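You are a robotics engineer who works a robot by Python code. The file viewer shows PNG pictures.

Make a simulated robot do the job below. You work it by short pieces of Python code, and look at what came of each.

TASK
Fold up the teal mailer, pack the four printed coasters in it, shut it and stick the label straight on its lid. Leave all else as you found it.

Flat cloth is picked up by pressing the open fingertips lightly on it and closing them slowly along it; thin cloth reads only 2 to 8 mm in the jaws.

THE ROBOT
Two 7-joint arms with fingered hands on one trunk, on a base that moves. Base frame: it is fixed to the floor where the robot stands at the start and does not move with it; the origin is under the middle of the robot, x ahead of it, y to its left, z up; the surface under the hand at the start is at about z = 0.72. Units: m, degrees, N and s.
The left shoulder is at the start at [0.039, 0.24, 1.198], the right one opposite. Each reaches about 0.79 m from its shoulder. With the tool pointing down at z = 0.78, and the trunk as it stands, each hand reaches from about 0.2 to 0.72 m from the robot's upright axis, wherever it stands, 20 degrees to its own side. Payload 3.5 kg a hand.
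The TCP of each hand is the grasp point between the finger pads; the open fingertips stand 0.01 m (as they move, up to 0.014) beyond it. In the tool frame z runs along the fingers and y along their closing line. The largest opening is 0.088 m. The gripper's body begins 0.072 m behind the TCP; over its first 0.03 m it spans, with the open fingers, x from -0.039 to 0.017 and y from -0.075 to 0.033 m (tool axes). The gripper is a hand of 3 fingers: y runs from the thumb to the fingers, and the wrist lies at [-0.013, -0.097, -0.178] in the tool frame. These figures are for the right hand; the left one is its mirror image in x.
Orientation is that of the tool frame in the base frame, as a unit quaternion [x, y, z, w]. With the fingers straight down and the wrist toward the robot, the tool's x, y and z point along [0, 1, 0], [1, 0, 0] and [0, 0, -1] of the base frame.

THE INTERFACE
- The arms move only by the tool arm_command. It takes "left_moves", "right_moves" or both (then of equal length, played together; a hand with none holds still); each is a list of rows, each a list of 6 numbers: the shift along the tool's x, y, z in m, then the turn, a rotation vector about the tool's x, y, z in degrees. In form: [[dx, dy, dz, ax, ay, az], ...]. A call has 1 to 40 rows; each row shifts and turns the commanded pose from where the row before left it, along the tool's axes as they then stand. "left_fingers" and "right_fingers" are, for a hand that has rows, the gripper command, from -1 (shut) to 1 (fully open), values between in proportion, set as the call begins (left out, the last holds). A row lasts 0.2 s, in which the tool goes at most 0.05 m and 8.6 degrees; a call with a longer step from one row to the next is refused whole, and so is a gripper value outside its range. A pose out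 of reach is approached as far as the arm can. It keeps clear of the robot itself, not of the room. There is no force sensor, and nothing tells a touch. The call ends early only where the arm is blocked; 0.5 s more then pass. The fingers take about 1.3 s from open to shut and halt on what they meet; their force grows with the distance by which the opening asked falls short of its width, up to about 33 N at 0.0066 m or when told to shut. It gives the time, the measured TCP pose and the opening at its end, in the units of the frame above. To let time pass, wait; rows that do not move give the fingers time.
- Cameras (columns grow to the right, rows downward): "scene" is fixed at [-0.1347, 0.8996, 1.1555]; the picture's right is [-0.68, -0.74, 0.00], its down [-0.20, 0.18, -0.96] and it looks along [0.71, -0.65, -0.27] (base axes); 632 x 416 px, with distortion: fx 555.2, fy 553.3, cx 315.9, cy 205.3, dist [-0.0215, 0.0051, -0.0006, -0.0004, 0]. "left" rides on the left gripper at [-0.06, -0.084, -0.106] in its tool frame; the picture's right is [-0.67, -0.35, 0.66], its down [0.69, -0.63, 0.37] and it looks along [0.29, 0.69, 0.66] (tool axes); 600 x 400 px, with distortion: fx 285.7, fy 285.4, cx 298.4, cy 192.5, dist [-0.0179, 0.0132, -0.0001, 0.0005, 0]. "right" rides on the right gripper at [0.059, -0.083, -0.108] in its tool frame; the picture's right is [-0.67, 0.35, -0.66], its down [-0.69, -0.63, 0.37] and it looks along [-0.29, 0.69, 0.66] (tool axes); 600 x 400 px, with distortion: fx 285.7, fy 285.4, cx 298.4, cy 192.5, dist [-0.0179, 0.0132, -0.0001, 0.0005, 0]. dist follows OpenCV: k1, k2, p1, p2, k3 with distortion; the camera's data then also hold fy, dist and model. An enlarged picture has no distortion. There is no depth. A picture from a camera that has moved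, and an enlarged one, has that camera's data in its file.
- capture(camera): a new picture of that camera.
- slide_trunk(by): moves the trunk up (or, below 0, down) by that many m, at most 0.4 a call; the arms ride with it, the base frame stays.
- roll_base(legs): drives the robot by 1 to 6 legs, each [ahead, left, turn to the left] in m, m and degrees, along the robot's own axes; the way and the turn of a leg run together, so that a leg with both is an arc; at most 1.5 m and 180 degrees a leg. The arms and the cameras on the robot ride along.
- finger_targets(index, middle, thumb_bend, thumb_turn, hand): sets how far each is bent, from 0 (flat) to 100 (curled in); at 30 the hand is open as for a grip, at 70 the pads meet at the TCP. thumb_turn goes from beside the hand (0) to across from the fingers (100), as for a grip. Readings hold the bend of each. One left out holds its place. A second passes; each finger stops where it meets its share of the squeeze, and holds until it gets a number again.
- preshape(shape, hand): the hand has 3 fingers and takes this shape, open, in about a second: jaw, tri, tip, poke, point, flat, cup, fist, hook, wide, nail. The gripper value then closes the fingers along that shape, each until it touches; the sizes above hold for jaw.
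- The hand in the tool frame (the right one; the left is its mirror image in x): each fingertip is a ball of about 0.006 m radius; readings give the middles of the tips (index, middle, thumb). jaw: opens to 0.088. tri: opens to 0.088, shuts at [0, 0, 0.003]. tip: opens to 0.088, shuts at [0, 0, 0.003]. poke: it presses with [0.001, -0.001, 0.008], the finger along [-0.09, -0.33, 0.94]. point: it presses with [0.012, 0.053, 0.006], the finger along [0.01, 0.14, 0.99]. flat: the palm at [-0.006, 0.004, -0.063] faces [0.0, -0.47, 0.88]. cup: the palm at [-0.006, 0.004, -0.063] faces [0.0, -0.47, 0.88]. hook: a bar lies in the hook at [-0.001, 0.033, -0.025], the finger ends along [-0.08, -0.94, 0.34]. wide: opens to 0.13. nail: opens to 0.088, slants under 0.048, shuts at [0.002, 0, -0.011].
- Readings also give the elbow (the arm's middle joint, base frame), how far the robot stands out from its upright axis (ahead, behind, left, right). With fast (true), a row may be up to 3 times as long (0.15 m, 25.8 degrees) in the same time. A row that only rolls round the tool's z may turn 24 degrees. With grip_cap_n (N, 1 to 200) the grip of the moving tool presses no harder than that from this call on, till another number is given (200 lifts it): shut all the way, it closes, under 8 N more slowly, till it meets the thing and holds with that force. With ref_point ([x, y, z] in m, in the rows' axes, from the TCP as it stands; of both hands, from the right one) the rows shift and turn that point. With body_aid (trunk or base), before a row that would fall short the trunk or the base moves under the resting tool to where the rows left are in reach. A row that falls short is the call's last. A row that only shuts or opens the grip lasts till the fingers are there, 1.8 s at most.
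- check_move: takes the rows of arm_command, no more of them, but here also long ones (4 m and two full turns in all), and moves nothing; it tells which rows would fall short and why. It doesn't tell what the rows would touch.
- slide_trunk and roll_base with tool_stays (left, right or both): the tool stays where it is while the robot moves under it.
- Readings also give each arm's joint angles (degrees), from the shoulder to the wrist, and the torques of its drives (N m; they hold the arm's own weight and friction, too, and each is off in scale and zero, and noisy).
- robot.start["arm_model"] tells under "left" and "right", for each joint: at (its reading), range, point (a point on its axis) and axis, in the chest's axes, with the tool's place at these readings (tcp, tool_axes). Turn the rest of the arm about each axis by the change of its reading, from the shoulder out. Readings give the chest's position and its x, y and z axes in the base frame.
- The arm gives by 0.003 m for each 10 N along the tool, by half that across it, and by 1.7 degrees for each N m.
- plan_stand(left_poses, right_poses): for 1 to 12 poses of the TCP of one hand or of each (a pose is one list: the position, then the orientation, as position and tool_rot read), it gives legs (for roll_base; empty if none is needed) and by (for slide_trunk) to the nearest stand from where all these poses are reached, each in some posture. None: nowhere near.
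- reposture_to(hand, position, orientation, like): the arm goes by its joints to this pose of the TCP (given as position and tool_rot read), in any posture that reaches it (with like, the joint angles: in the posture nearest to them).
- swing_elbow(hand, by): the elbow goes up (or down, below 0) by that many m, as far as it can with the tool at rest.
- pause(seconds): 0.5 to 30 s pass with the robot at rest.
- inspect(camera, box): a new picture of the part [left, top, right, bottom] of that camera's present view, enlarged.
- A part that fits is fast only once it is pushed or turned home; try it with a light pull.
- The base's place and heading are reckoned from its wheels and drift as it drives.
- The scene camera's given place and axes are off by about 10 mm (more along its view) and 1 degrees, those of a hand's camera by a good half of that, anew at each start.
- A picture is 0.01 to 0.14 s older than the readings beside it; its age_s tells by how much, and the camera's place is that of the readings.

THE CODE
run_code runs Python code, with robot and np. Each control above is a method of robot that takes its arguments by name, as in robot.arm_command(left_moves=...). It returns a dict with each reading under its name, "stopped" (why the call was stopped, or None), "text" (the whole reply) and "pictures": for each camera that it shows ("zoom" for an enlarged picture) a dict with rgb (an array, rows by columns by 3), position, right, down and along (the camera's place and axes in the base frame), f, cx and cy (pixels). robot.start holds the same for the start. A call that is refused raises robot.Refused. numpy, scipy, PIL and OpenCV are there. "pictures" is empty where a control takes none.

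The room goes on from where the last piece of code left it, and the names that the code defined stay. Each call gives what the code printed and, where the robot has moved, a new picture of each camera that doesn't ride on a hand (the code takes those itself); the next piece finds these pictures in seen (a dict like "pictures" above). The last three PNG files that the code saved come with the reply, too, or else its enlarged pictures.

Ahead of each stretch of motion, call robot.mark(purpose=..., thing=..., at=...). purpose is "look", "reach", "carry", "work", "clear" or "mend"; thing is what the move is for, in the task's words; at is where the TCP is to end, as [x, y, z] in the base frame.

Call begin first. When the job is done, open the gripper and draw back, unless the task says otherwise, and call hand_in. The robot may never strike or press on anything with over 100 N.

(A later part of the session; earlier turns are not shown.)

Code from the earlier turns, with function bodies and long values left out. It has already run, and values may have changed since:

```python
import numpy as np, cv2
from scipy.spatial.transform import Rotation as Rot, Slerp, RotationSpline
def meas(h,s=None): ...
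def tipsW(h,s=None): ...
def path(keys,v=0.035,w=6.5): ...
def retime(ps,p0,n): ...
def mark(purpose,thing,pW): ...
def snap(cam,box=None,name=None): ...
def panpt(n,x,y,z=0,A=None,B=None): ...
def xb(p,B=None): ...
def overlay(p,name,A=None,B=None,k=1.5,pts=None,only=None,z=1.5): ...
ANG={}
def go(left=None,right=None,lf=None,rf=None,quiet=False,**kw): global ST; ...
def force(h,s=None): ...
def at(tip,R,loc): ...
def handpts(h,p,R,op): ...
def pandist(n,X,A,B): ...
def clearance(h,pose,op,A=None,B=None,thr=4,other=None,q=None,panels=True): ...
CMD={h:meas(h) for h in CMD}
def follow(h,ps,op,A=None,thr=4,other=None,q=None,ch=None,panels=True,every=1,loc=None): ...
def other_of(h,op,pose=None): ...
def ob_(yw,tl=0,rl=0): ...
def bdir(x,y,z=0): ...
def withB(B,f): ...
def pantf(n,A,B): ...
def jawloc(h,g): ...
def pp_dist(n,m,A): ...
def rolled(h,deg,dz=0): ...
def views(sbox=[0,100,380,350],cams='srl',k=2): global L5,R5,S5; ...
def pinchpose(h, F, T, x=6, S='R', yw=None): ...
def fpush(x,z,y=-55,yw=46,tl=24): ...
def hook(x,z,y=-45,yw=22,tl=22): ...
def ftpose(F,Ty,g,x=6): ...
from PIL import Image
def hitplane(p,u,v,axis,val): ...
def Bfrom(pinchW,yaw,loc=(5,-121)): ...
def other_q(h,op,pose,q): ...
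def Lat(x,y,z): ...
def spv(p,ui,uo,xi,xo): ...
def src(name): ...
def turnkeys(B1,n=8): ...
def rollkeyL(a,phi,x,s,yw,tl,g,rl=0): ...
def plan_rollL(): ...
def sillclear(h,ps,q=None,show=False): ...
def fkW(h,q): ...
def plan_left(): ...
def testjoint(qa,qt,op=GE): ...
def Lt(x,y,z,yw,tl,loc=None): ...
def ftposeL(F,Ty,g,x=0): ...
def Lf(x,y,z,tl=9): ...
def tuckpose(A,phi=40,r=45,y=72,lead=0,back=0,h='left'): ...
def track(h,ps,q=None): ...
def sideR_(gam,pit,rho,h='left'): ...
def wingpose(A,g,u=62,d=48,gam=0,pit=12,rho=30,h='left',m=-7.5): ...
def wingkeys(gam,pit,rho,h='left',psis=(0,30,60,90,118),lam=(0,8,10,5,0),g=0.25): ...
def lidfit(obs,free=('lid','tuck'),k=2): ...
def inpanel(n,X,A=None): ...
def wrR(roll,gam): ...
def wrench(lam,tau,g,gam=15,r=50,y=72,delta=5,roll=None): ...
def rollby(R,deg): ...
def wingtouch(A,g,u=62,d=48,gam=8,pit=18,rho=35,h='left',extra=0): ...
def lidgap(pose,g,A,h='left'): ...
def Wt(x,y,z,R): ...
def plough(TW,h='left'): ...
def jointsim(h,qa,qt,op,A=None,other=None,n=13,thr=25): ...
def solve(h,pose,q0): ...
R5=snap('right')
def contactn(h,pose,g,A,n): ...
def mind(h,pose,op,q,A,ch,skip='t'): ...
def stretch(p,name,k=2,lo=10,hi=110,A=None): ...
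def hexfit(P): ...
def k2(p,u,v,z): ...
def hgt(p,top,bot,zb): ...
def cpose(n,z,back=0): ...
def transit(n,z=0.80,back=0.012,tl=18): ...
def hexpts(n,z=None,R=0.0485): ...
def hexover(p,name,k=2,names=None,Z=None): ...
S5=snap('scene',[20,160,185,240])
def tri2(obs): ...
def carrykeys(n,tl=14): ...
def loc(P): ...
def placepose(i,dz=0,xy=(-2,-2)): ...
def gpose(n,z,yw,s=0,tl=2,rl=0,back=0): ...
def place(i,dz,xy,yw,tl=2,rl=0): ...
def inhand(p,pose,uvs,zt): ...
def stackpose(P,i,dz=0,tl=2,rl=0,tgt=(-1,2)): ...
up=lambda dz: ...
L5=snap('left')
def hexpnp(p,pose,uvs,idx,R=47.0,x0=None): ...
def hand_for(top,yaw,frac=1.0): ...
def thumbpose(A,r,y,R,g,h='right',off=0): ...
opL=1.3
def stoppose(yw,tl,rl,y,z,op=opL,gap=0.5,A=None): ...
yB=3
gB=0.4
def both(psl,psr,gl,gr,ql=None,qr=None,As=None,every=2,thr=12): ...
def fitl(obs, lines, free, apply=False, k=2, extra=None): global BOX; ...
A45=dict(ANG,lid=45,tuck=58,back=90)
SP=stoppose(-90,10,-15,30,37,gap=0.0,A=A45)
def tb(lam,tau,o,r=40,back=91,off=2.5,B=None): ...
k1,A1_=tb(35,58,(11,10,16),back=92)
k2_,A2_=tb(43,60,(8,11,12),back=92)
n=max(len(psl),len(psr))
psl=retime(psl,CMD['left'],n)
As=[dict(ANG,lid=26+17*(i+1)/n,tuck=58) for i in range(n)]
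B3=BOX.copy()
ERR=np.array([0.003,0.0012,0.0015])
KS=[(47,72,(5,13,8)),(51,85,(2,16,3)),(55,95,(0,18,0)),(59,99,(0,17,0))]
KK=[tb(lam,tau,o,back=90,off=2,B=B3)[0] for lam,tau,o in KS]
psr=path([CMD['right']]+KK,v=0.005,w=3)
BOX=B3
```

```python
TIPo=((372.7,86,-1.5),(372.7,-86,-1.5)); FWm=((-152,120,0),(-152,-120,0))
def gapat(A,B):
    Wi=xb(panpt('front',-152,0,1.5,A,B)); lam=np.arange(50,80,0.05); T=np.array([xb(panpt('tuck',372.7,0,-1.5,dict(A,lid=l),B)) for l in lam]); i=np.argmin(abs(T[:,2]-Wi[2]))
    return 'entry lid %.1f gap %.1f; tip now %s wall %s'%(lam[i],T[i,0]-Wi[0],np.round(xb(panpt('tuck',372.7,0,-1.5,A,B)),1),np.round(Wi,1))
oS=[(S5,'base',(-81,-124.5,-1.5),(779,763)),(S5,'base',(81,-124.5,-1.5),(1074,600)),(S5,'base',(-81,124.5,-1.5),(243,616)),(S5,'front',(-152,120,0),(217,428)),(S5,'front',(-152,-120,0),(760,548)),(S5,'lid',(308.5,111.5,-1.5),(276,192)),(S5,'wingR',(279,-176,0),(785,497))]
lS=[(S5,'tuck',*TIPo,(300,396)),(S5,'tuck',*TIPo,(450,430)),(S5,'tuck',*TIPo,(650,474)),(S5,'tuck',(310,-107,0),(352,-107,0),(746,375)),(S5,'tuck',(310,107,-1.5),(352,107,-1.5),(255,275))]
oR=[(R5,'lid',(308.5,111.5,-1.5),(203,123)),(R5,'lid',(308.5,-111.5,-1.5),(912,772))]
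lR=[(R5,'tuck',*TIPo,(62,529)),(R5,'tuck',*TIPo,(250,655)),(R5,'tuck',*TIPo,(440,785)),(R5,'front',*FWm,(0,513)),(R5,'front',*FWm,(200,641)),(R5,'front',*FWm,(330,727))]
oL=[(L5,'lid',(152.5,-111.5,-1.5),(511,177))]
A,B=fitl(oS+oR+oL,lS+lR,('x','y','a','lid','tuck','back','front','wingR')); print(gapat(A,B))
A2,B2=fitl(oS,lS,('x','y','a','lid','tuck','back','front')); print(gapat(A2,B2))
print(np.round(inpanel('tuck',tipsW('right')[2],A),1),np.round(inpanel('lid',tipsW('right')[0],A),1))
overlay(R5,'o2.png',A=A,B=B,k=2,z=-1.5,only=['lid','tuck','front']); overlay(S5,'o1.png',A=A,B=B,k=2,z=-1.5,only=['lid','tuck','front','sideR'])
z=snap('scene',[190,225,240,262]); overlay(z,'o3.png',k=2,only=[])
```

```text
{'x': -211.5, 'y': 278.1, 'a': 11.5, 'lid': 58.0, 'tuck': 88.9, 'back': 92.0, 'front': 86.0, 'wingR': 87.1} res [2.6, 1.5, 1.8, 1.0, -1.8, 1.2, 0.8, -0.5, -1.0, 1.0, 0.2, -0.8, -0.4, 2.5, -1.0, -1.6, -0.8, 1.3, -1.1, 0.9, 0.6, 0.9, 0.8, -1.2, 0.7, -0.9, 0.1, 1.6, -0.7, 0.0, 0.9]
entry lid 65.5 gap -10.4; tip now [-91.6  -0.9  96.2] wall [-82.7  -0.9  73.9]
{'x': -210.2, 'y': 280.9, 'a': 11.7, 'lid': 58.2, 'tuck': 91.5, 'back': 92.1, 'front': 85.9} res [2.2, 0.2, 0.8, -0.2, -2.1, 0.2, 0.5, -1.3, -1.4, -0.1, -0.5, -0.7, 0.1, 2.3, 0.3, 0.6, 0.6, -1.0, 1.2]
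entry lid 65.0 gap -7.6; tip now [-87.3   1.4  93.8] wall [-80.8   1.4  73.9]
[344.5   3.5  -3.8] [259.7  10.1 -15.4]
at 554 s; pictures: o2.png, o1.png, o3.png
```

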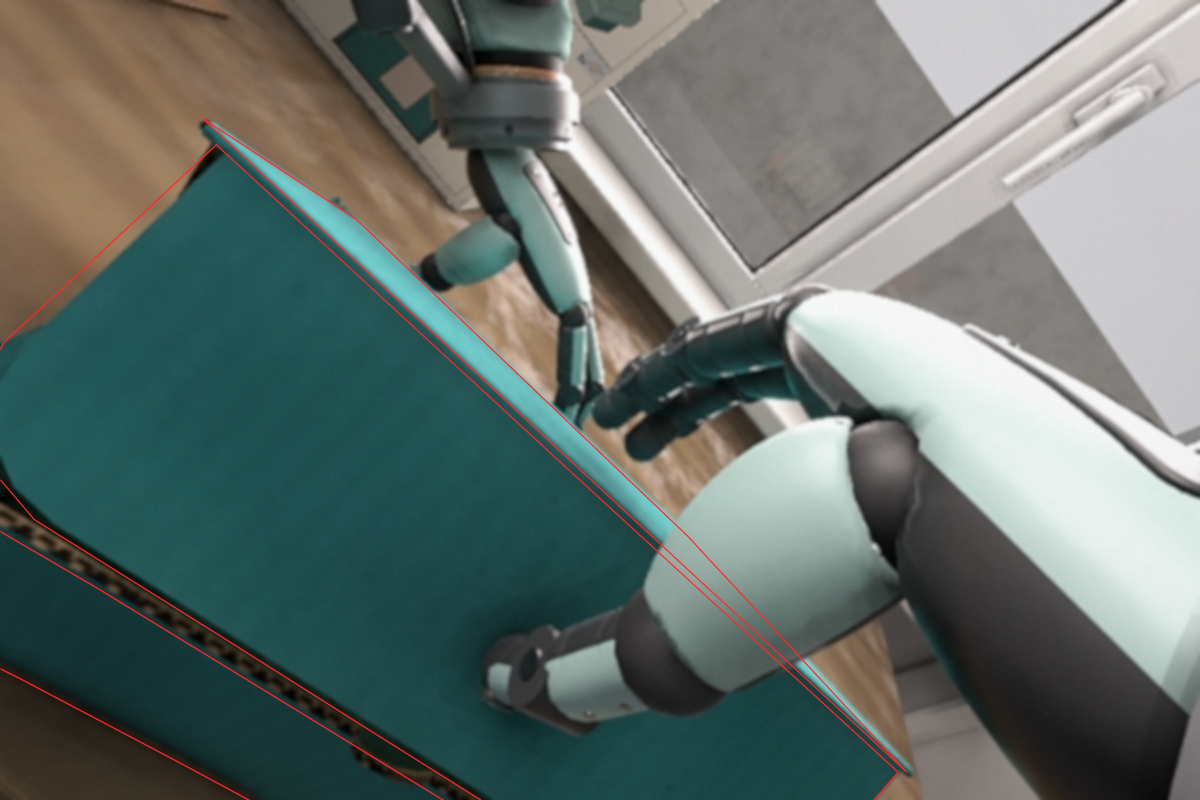

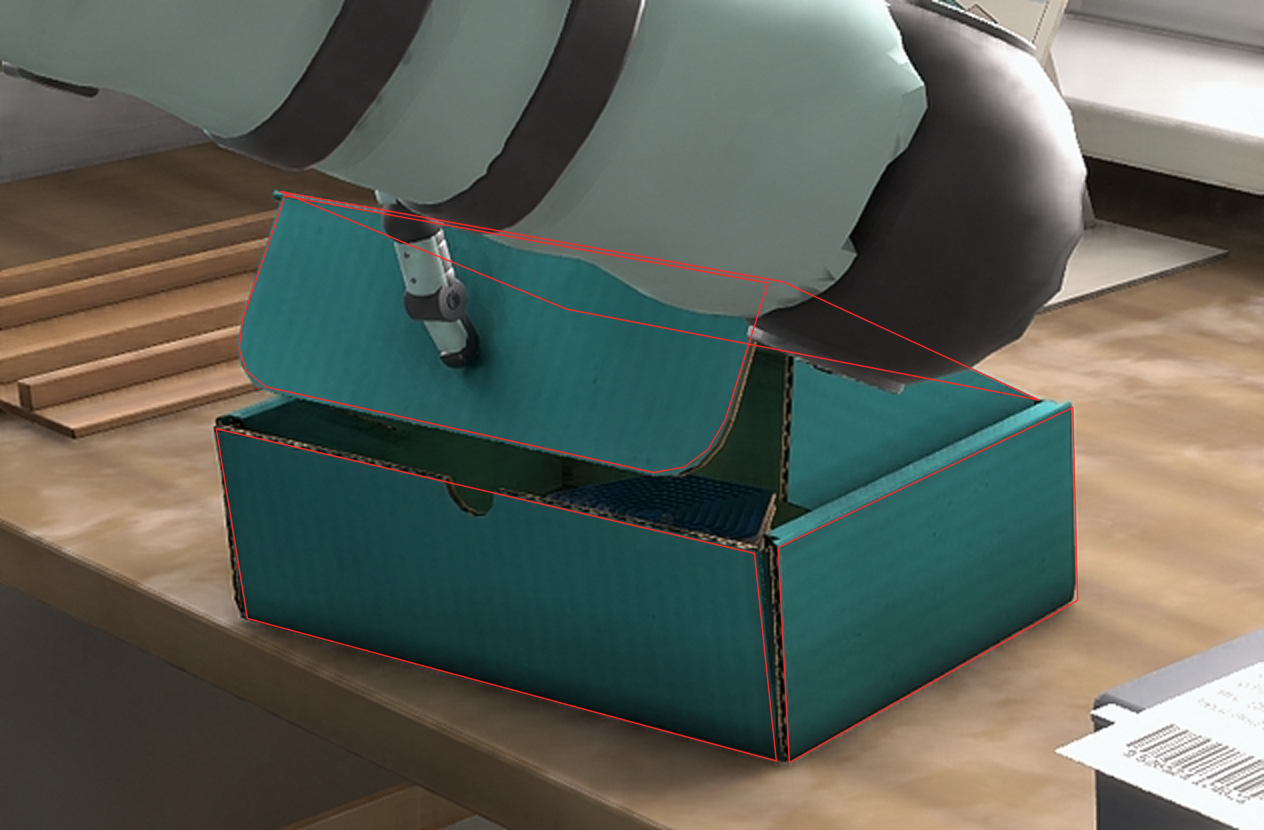

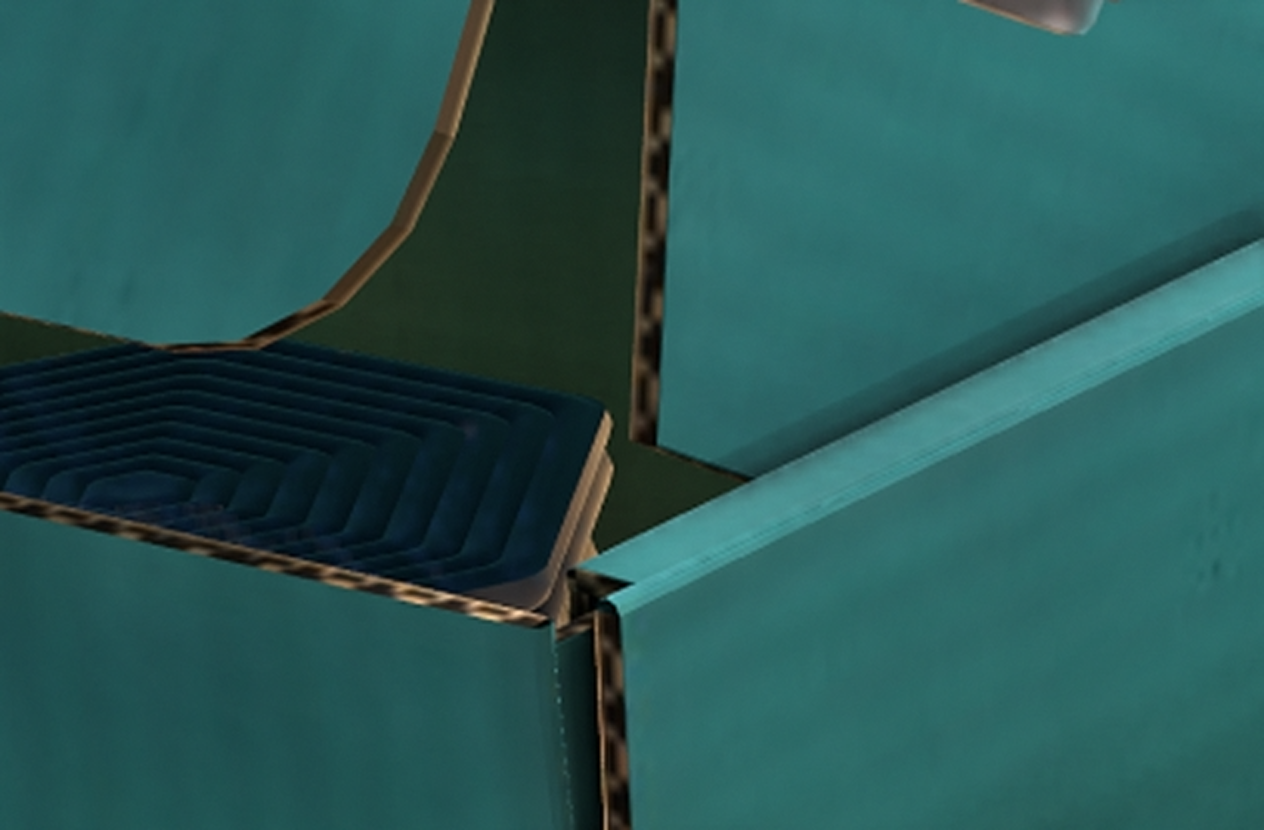

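```python
BOX=B; ANG.update(A); ANG['tuck']=89.8
def thumbmove(Anew,dtl=0,r=38,extra=0,base=None):
    base=CMD['right'] if base is None else base
    d=panpt('tuck',307+r,yB,-8,Anew)-panpt('tuck',307+r,yB,-8,ANG)
    n=pantf('tuck',Anew,BOX)[0].apply([0,0,1]); tl=jawloc('right',gB)[1]
    tip=base[0]+base[1].apply(tl)+d+n*extra/1000
    R=Rot.from_rotvec(-np.radians(dtl)*bdir(0,1000))*base[1]
    return at(tip,R,tl)
An=dict(ANG,lid=61.8,tuck=101); print(gapat(An,BOX))
k=thumbmove(An,dtl=-2,extra=0.8); km=thumbmove(dict(ANG,lid=59.3,tuck=97),dtl=-1,extra=0.5)
dk=k[0]-CMD['right'][0]; kk=(meas('right')[0]+dk,k[1]); H=handpts('right',*kk,gB); print(np.round(dk*1000,1),'finger-lid',min((pandist('lid',H[f][0],An,BOX)-H[f][1]).min() for f in 'im')*1000)
psr=path([CMD['right'],km,k],v=0.003,w=2); print(len(psr))
go(right=psr)
print(np.round(xb(tipsW('right')),1),force('right')[0]); print(np.round(xb(tipsW('left')),1),force('left')[0])
ANG.update(An)
S5=snap('scene',[100,160,280,300]); R5=snap('right'); L5=snap('left')
overlay(R5,'o2.png',k=2,z=-1.5,only=['lid','tuck','front']); overlay(S5,'o1.png',k=2,z=-1.5,only=['lid','tuck','front','sideR'])
z=snap('scene',[190,225,240,262]); overlay(z,'o3.png',k=2,only=[])
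```

```text
entry lid 63.9 gap 2.7; tip now [-80.3   0.   79.7] wall [-83.1   0.   73.9]
[  4.6   0.9 -16.1] finger-lid 2.366824433271247
6
left W [-0.1307  0.3227  0.7581] err mm [ 2.  -1.9  0.5] rot [-0.3  0.  -0.1] gap 0.1018 bend [27.0, 26.0, 3.0, 99.0] q [ 64  25 -38  48 122 -83 -35] elbow [-0.37  0.56  0.96]
right W [-0.2502  0.2737  0.8381] err mm [1.7 0.7 2.2] rot [0.  0.4 0.2] gap 0.0593 bend [42.0, 42.0, 44.0, 99.0] q [  66   32  -70  121   47 -112  118] elbow [-0.38 -0.05  0.96]
[[ -3.    8.5 123.2]
 [ -3.   -6.1 124.1]
 [-75.5   2.8 106.3]] [-9.1 -3.4  3.8]
[[ 85.7 -27.5  49.4]
 [ 98.6 -28.4  44.9]
 [ 86.7  84.3  30.6]] [-0.2  0.2  0. ]
at 556 s; pictures: scene, o2.png, o1.png, o3.png
```

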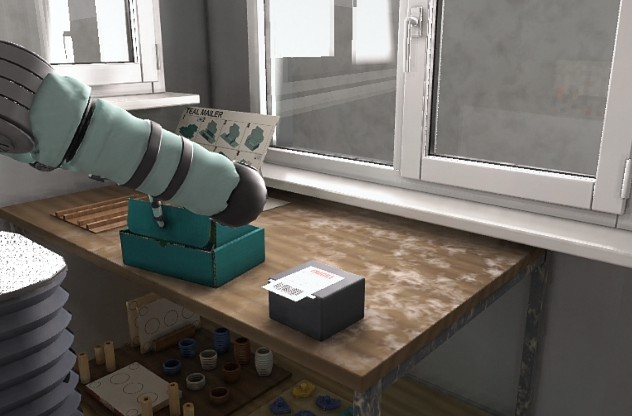

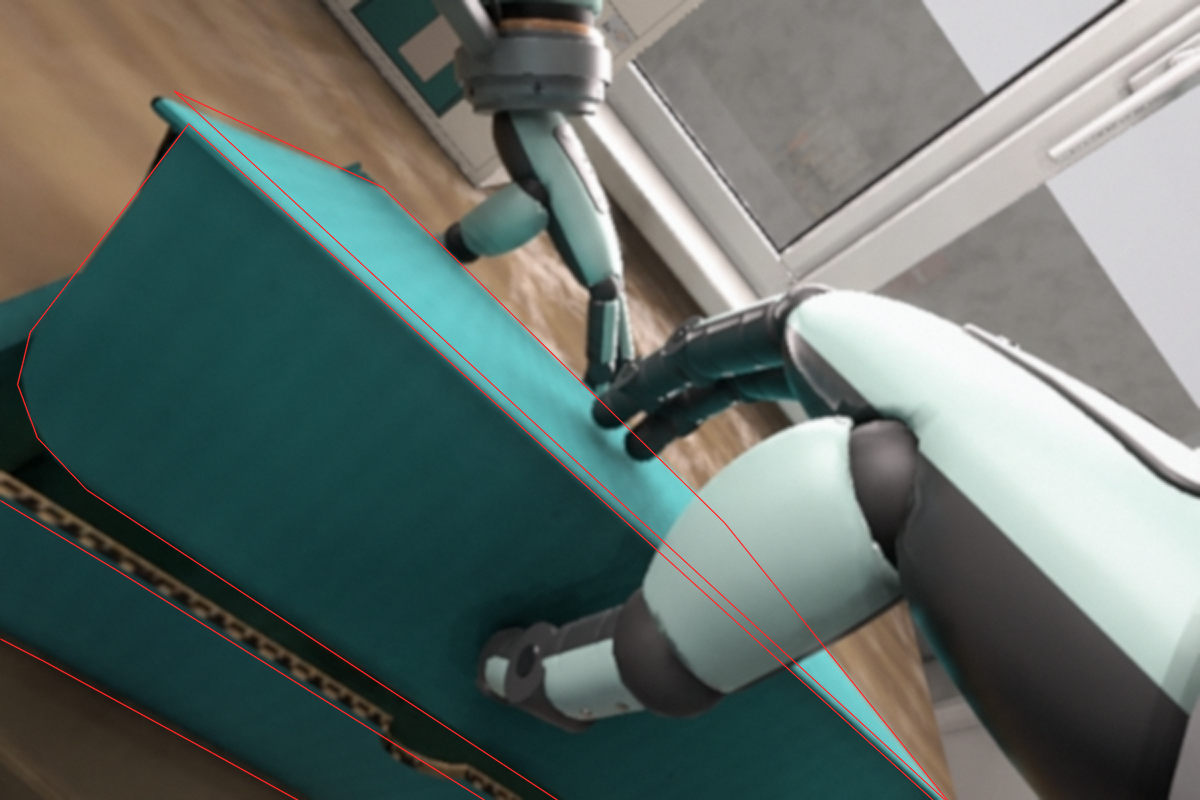

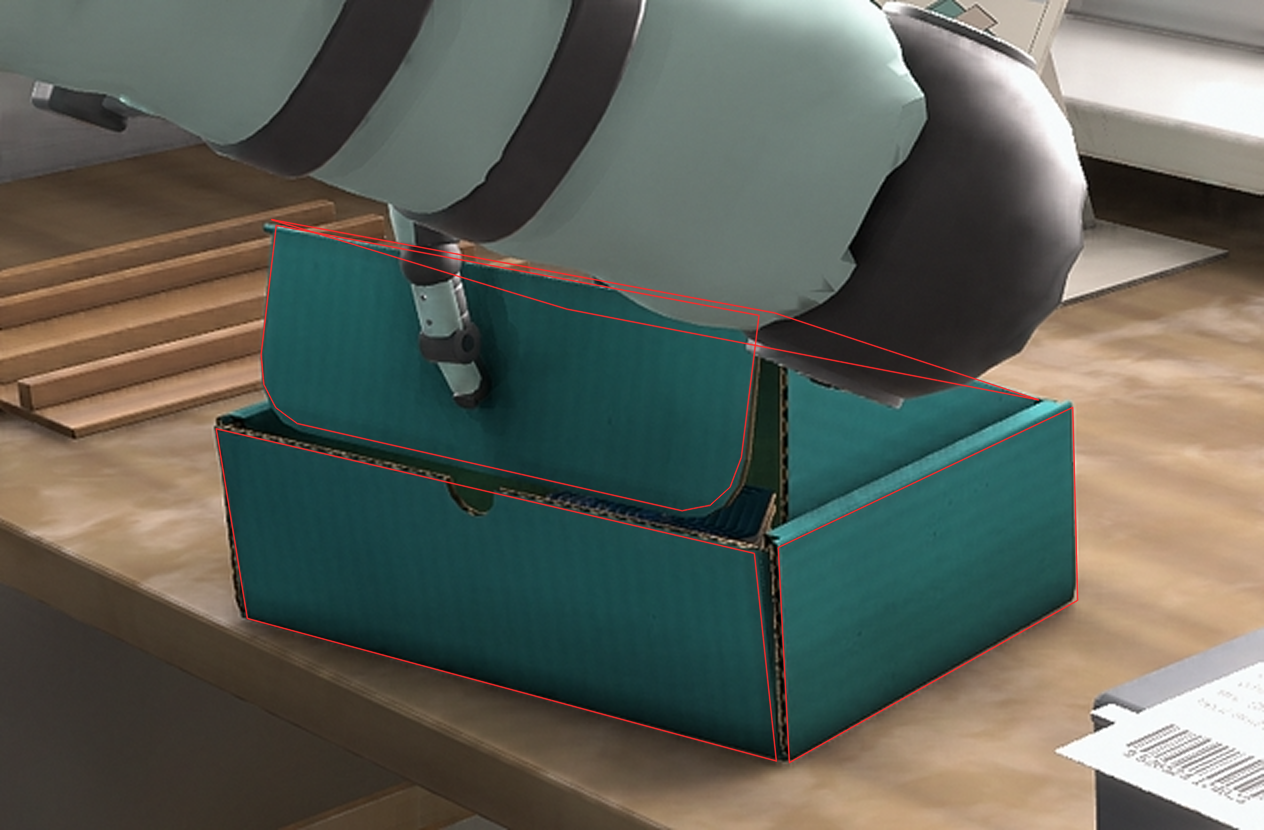

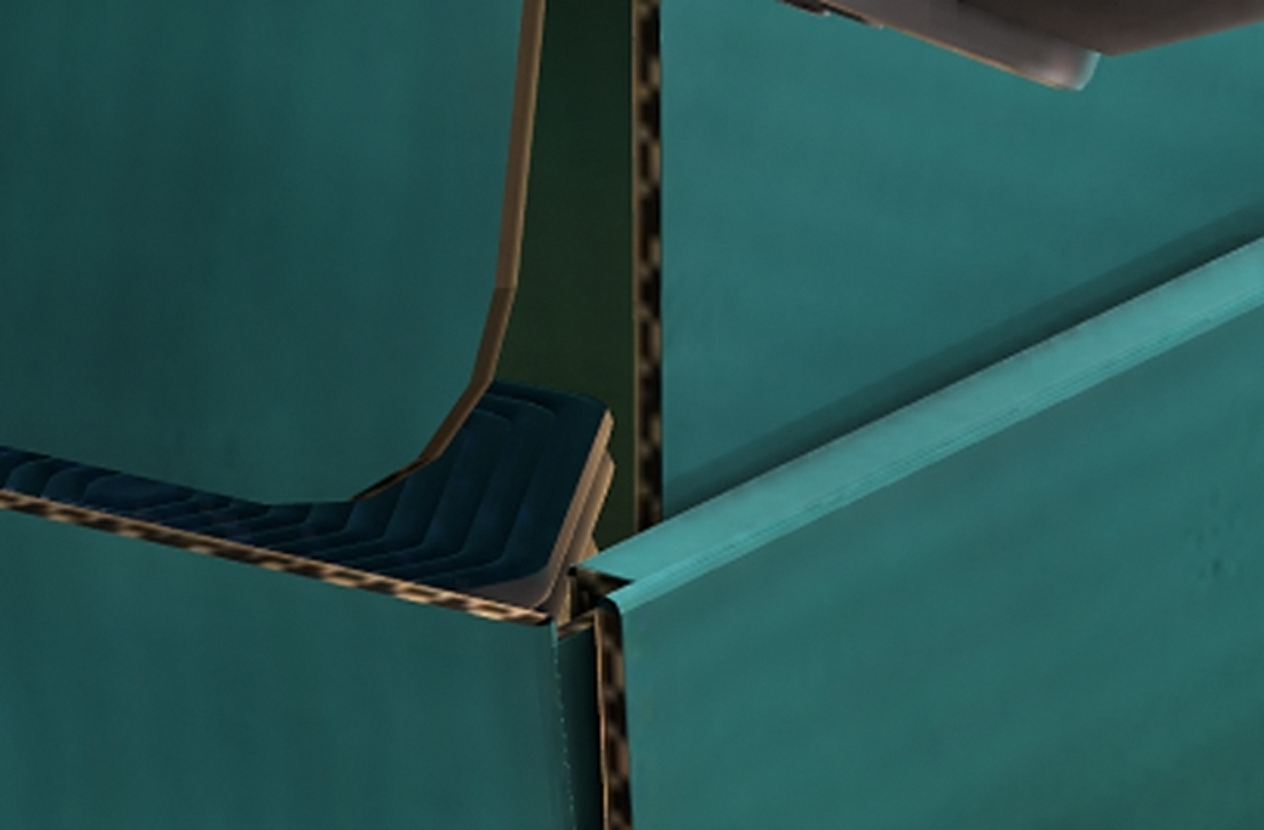

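```python
oS=[(S5,'base',(-81,-124.5,-1.5),(779,763)),(S5,'base',(81,-124.5,-1.5),(1074,600)),(S5,'base',(-81,124.5,-1.5),(243,616)),(S5,'front',(-152,120,0),(217,428)),(S5,'front',(-152,-120,0),(760,548)),(S5,'lid',(308.5,111.5,-1.5),(265,225))]
lS=[(S5,'tuck',*TIPo,(330,436)),(S5,'tuck',*TIPo,(480,469)),(S5,'tuck',*TIPo,(670,513)),(S5,'tuck',(310,-107,0),(352,-107,0),(753,420)),(S5,'tuck',(310,107,-1.5),(352,107,-1.5),(266,310))]
oR=[(R5,'lid',(308.5,111.5,-1.5),(154,99))]
lR=[(R5,'tuck',*TIPo,(100,500)),(R5,'tuck',*TIPo,(300,634)),(R5,'tuck',*TIPo,(540,792)),(R5,'front',*FWm,(0,484)),(R5,'front',*FWm,(200,607)),(R5,'front',*FWm,(350,701))]
A,B=fitl(oS+oR+oL,lS+lR,('x','y','a','lid','tuck','back','front')); print(gapat(A,B))
print(np.round(inpanel('tuck',tipsW('right')[2],A),1),np.round(inpanel('lid',tipsW('right')[0],A),1))
```

```text
{'x': -211.2, 'y': 278.7, 'a': 11.5, 'lid': 62.0, 'tuck': 102.3, 'back': 92.6, 'front': 86.0} res [2.4, 1.3, 1.6, 0.9, -1.7, 0.9, 0.9, -0.8, -1.2, 0.7, -0.1, -0.2, -0.3, -0.4, -0.6, 0.6, -0.1, -0.5, -0.3, -1.6, -0.1, 0.1, 0.4, 0.4, 0.3, -0.0, -0.3]
entry lid 63.2 gap 3.3; tip now [-79.2   0.6  77. ] wall [-82.6   0.6  73.9]
[343.2   2.8  -4.1] [245.    8.5 -10.1]
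at 556 s; pictures: none, as the robot has not moved
```

```python
BOX=B; ANG.update(A)
An=dict(ANG,lid=67.3,tuck=101.5)
k=thumbmove(An,dtl=2.5,r=36); km=thumbmove(dict(ANG,lid=64.6,tuck=102.3),dtl=1.2,r=36)
dk=k[0]-CMD['right'][0]; kk=(meas('right')[0]+dk,k[1]); H=handpts('right',*kk,gB); print(np.round(dk*1000,1),'finger-lid',min((pandist('lid',H[f][0],An,BOX)-H[f][1]).min() for f in 'im')*1000,gapat(An,BOX),np.round(xb(H['t'][0][0]),1))
psr=path([CMD['right'],km,k],v=0.003,w=2); print(len(psr))
go(right=psr)
print(np.round(xb(tipsW('right')),1),force('right')[0]); print(force('left')[0])
ANG.update(An)
S5=snap('scene',[100,160,280,300]); R5=snap('right')
overlay(R5,'o2.png',k=2,z=-1.5,only=['lid','tuck','front']); overlay(S5,'o1.png',k=2,z=-1.5,only=[])
```

```text
[ -3.3  -0.7 -12.6] finger-lid 0.21626915320655143 entry lid 63.2 gap 2.4; tip now [-80.2   0.   62.9] wall [-83.    0.   73.9] [-77.5   3.1  92.2]
6
left W [-0.1307  0.3227  0.7587] err mm [ 2.  -1.9  1.1] rot [-0.3  0.  -0.1] gap 0.0985 bend [32.0, 30.0, 34.0, 99.0] q [ 64  25 -39  48 122 -83 -35] elbow [-0.37  0.56  0.96]
right W [-0.2542  0.2747  0.8259] err mm [1.1 2.4 2.7] rot [-0.4  0.1 -0.1] gap 0.0596 bend [42.0, 42.0, 44.0, 99.0] q [  65   31  -73  121   41 -111  120] elbow [-0.38 -0.05  0.96]
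[[ -6.5   9.3 112.7]
 [ -5.8  -4.5 113.7]
 [-77.    5.   93. ]] [-8.3 -3.2  4.5]
[ 0.1 -0.   1.2]
at 558 s; pictures: scene, o2.png, o1.png
```

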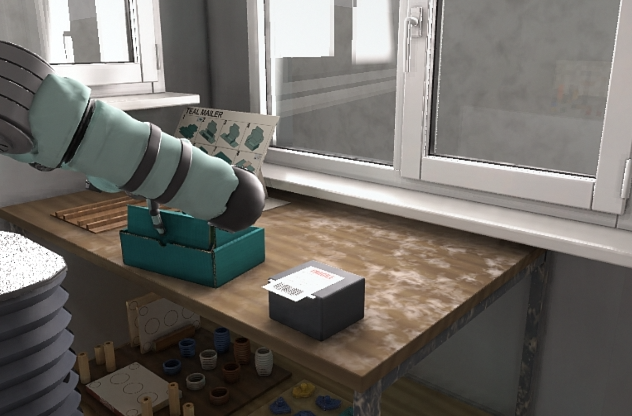

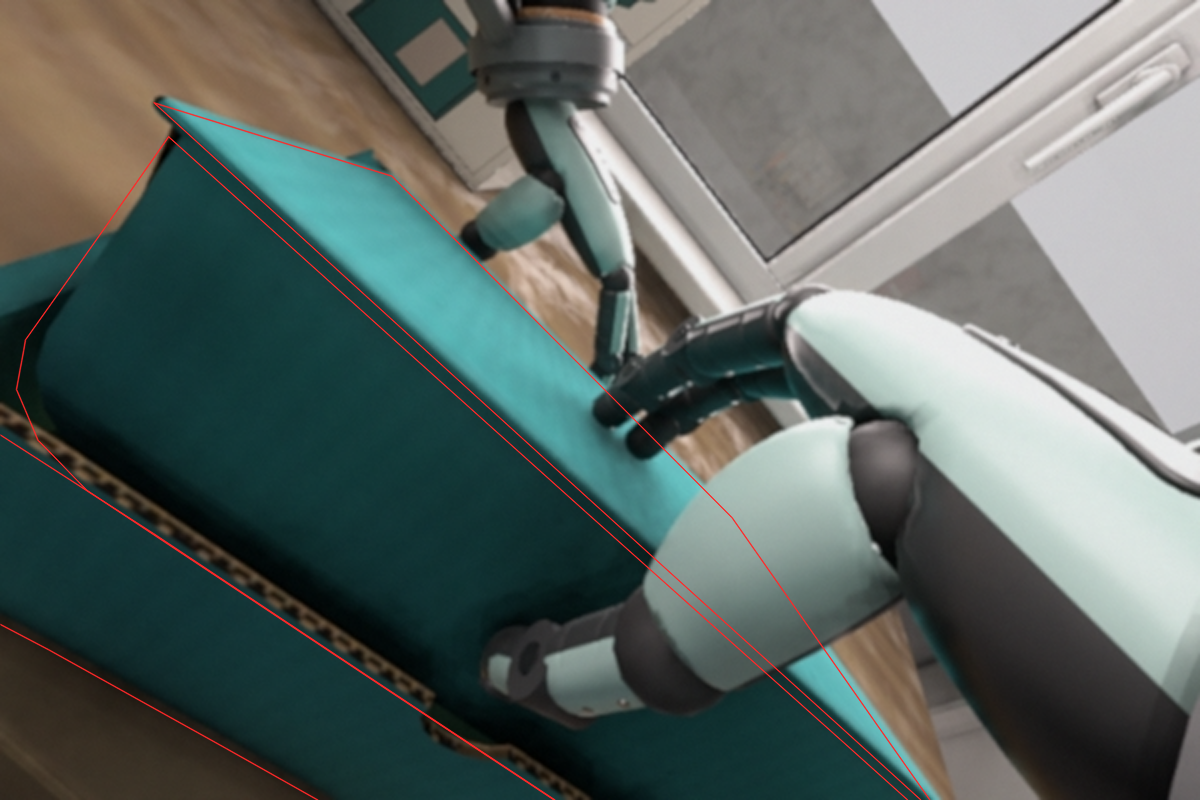

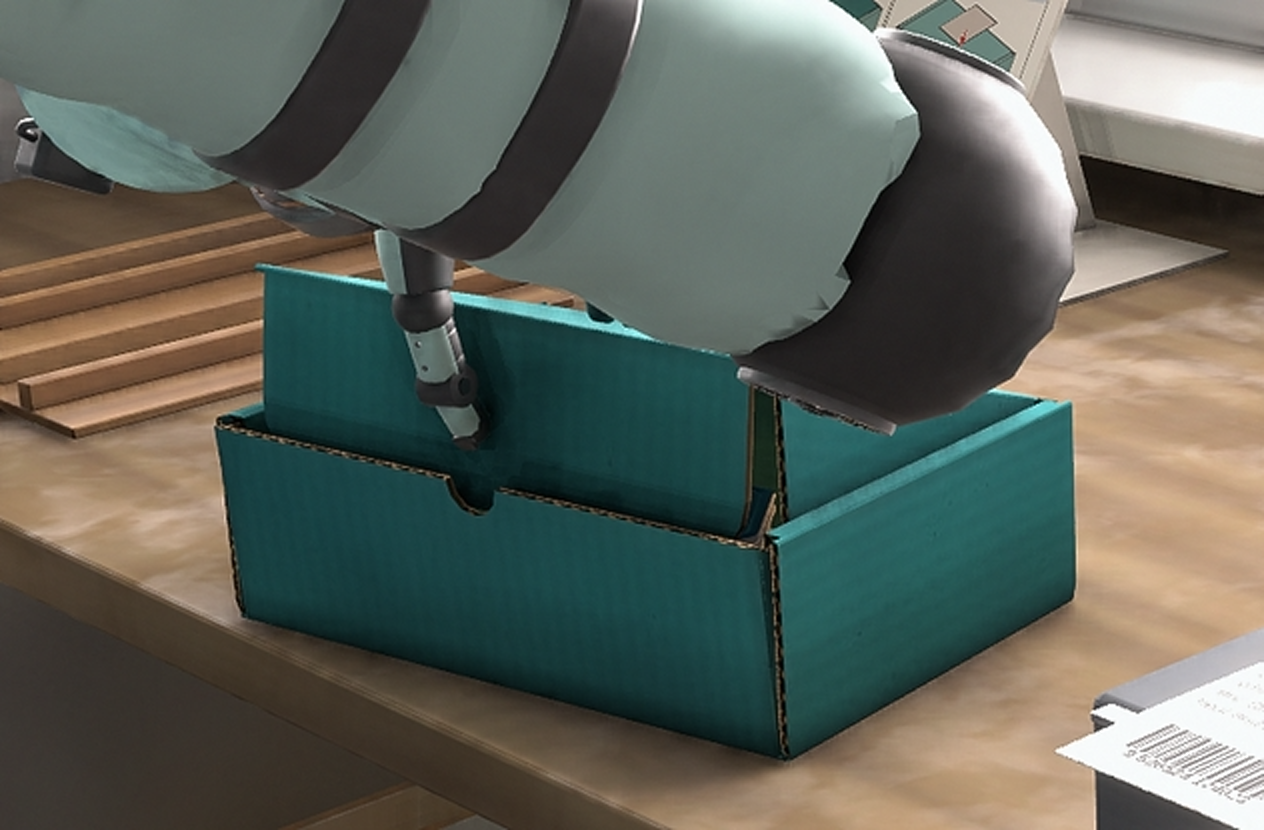

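```python
gC=0.8
def lidpress(lam,tl,g,u=91,y=2.5,n=-7.5,yw=0):
    A=dict(ANG,lid=lam); k=at(panpt('lid',152.5+u,y,n,A),ob_(yw,tl,0),jawloc('right',g)[0]); return (k[0]-ERR,k[1])
ERR=np.array([0.002,0.002,0.002])
print(np.round(inpanel('lid',tipsW('right')[:2].mean(0)),1), np.round((CMD['right'][1].inv()*ob_(0,17.5,0)).as_rotvec()*57.3,1))
KS=[(68.5,16,0.7,99),(73,11,gC,96),(79,5,gC,93),(85,0,gC,90),(88,-2,gC,88),(90.5,-3,gC,88)]
KK=[]
for lam,tl,g,tau in KS:
    k=lidpress(lam,tl,g); KK.append(k); A=dict(ANG,lid=min(lam,89.5),tuck=tau)
    kk=(k[0]+ERR,k[1]); print(lam,np.round(xb(kk[0]),1),np.round(xb(handpts('right',*kk,g)['t'][0][0])),clearance('right',kk,g,A=A,thr=8,other=other_of('left',opL)))
psr=path([CMD['right']]+KK,v=[0.005,0.006,0.006,0.006,0.003,0.002],w=3); print(len(psr)); follow('right',psr,gC,panels=False,every=4)
for l in (87.4,89,90):
    A=dict(ANG,lid=l,tuck=88); print(l,np.round(xb(panpt('tuck',372.7,0,-1.5,A)),1),np.round(xb(panpt('wingR',279,-176,0,A)),1),np.round(xb(panpt('lid',307,0,-1.5,A)),1))
```

```text
[243.2   2.4  -8. ] [ 0.   0.1 -0.3]
68.5 [-49.4   4.5 101.7] [-91.   5.  88.] t0-tuck:7 i0-lid:0 m0-lid:-0
73 [-54.8   4.5  98.3] [-99.   5.  88.] i0-lid:0 m0-lid:-0
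79 [-57.9   4.5  93.8] [-103.    5.   89.] i0-lid:0 m0-lid:-0
85 [-59.5   4.5  88.4] [-105.    5.   87.] i0-lid:0 m0-lid:-0
88 [-59.9   4.5  85.2] [-106.    4.   86.] i0-lid:0 m0-lid:-0
90.5 [-60.    4.5  82. ] [-106.    4.   83.] i0-lid:-1 m0-lid:-2
12
0 [-48   3 101] [  64   31  -74  121   40 -110  120]  
4 [-59   3  94] [  65   31  -71  120   52 -112  118]  
8 [-62   3  85] [  66   31  -68  116   63 -111  115]  
11 [-62   3  80] [  66   30  -68  114   64 -110  114]  
87.4 [-82.1   0.    8.9] [ -50.3 -114.8   10.1] [-78.3   0.   76. ]
89 [-80.2   0.    4.5] [ -48.5 -114.8    6.6] [-78.2   0.   71.7]
90 [-79.   -0.    1.8] [ -47.3 -114.8    4.4] [-78.2  -0.   69. ]
at 558 s; pictures: none, as the robot has not moved
```

```python
mark('work','lid of the teal mailer',psr[-1][0])
go(right=psr,rf=gC)
print(np.round(xb(tipsW('right')),1),force('right')[0]); print(force('left')[0])
ANG.update(lid=89,tuck=90)
S5=snap('scene',[100,160,280,300]); R5=snap('right'); L5=snap('left')
overlay(R5,'o2.png',k=2,z=-1.5,only=['lid','front']); overlay(S5,'o1.png',k=2,z=-1.5,only=[]); overlay(L5,'o3.png',k=2,z=-1.5,only=[])
```

```text
left W [-0.1314  0.3229  0.7582] err mm [ 1.3 -1.7  0.6] rot [-0.3  0.  -0.1] gap 0.1009 bend [27.0, 26.0, 5.0, 99.0] q [ 64  25 -39  48 122 -83 -35] elbow [-0.37  0.56  0.96]
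right W [-0.2707  0.2697  0.8046] err mm [2.2 0.6 4. ] rot [ 0.3 -0.5  0.3] gap 0.079 bend [34.0, 36.0, 33.0, 98.0] q [  66   31  -67  115   64 -110  113] elbow [-0.38 -0.05  0.96]
[[ -16.9    8.9   78.2]
 [ -16.6   -5.6   79.3]
 [-106.8    2.4   84.2]] [-3.6 -1.1 11.4]
[-2.9  0.   0.6]
at 561 s; pictures: scene, o2.png, o1.png, o3.png
```

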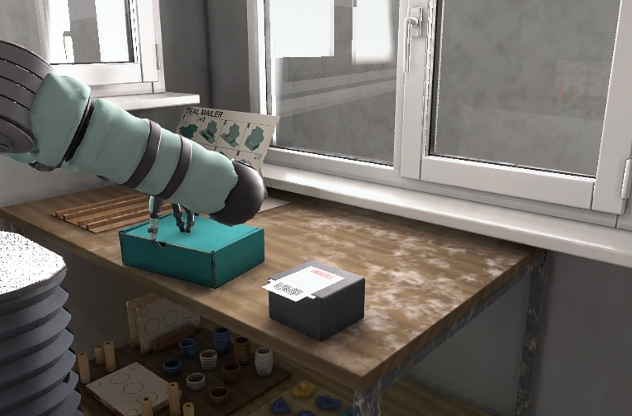

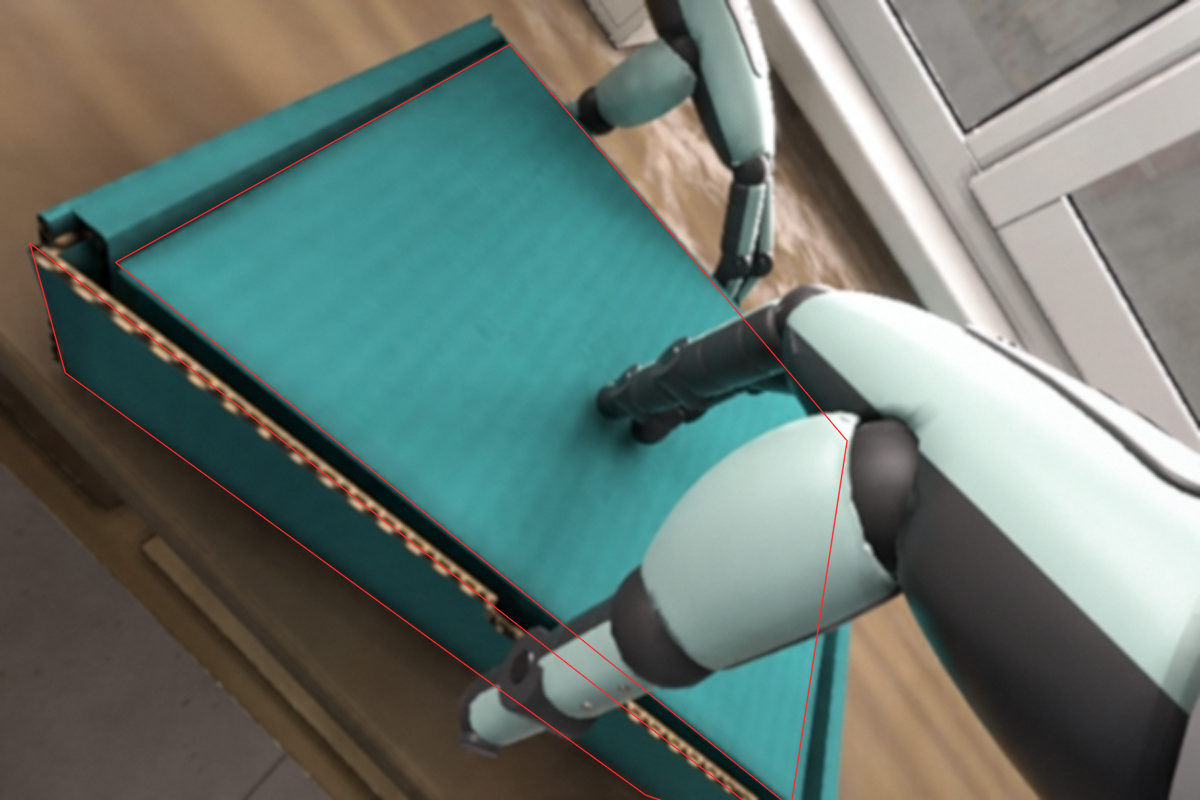

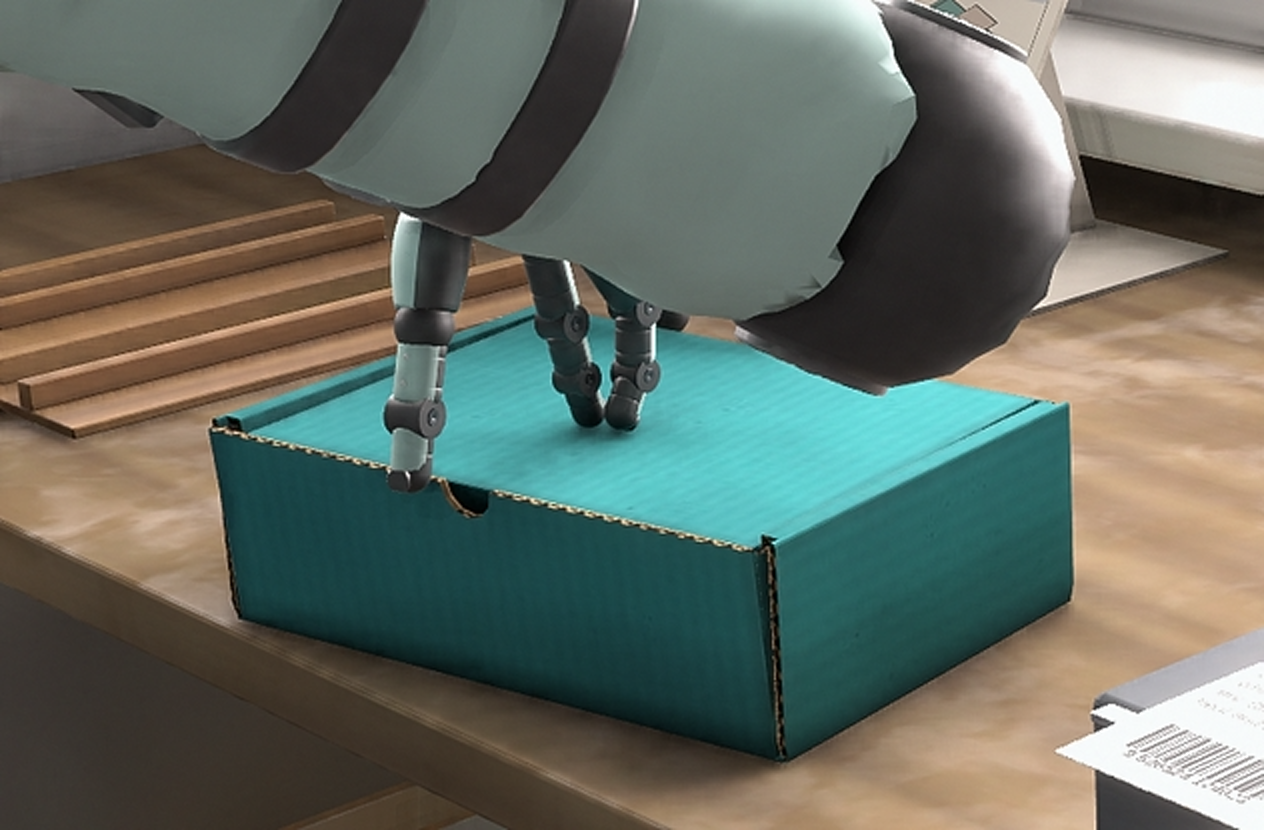

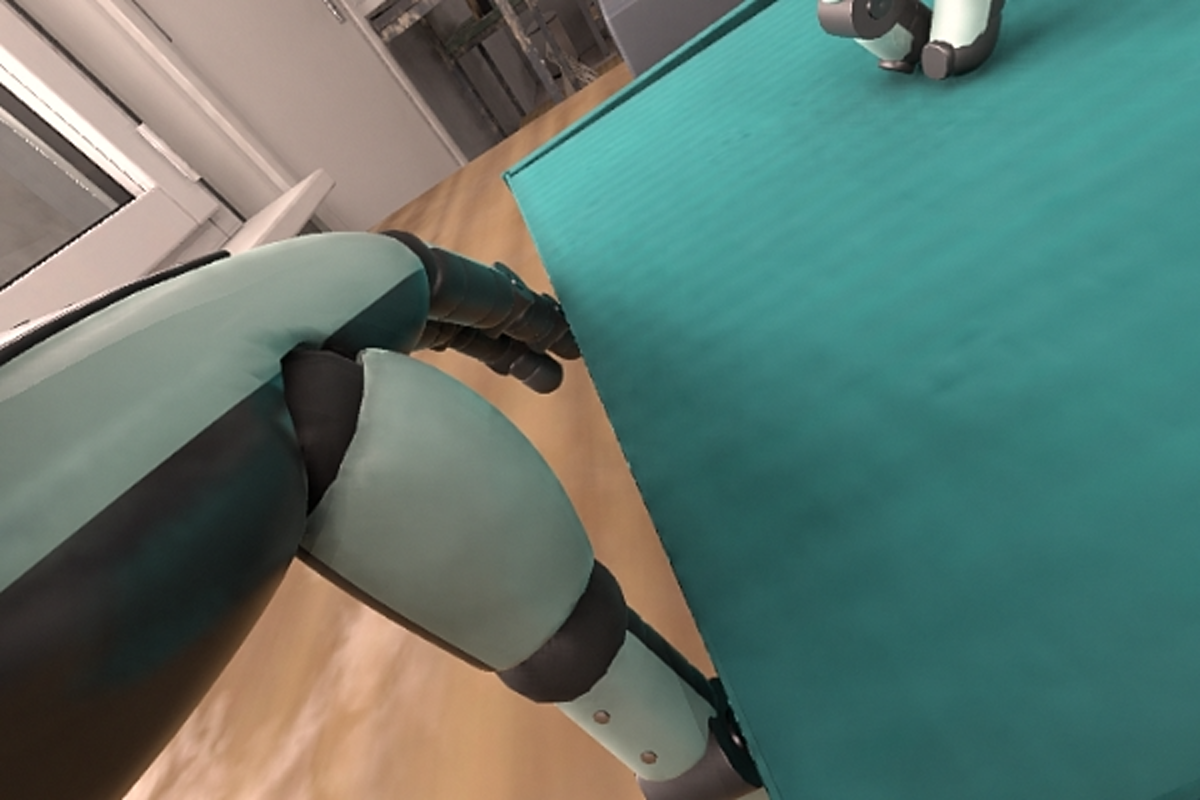

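```python
SL=snap('scene',[252,255,372,334]); Image.fromarray(cv2.resize(SL['rgb'],None,fx=2,fy=2,interpolation=cv2.INTER_CUBIC)).save('o1.png')
SL2=snap('scene',[255,272,325,318]); Image.fromarray(cv2.resize(SL2['rgb'],None,fx=2,fy=2,interpolation=cv2.INTER_CUBIC)).save('o2.png'); print(SL['rgb'].shape,SL2['rgb'].shape)
```

```text
(415, 632, 3) (415, 632, 3)
at 561 s; pictures: o1.png, o2.png
```

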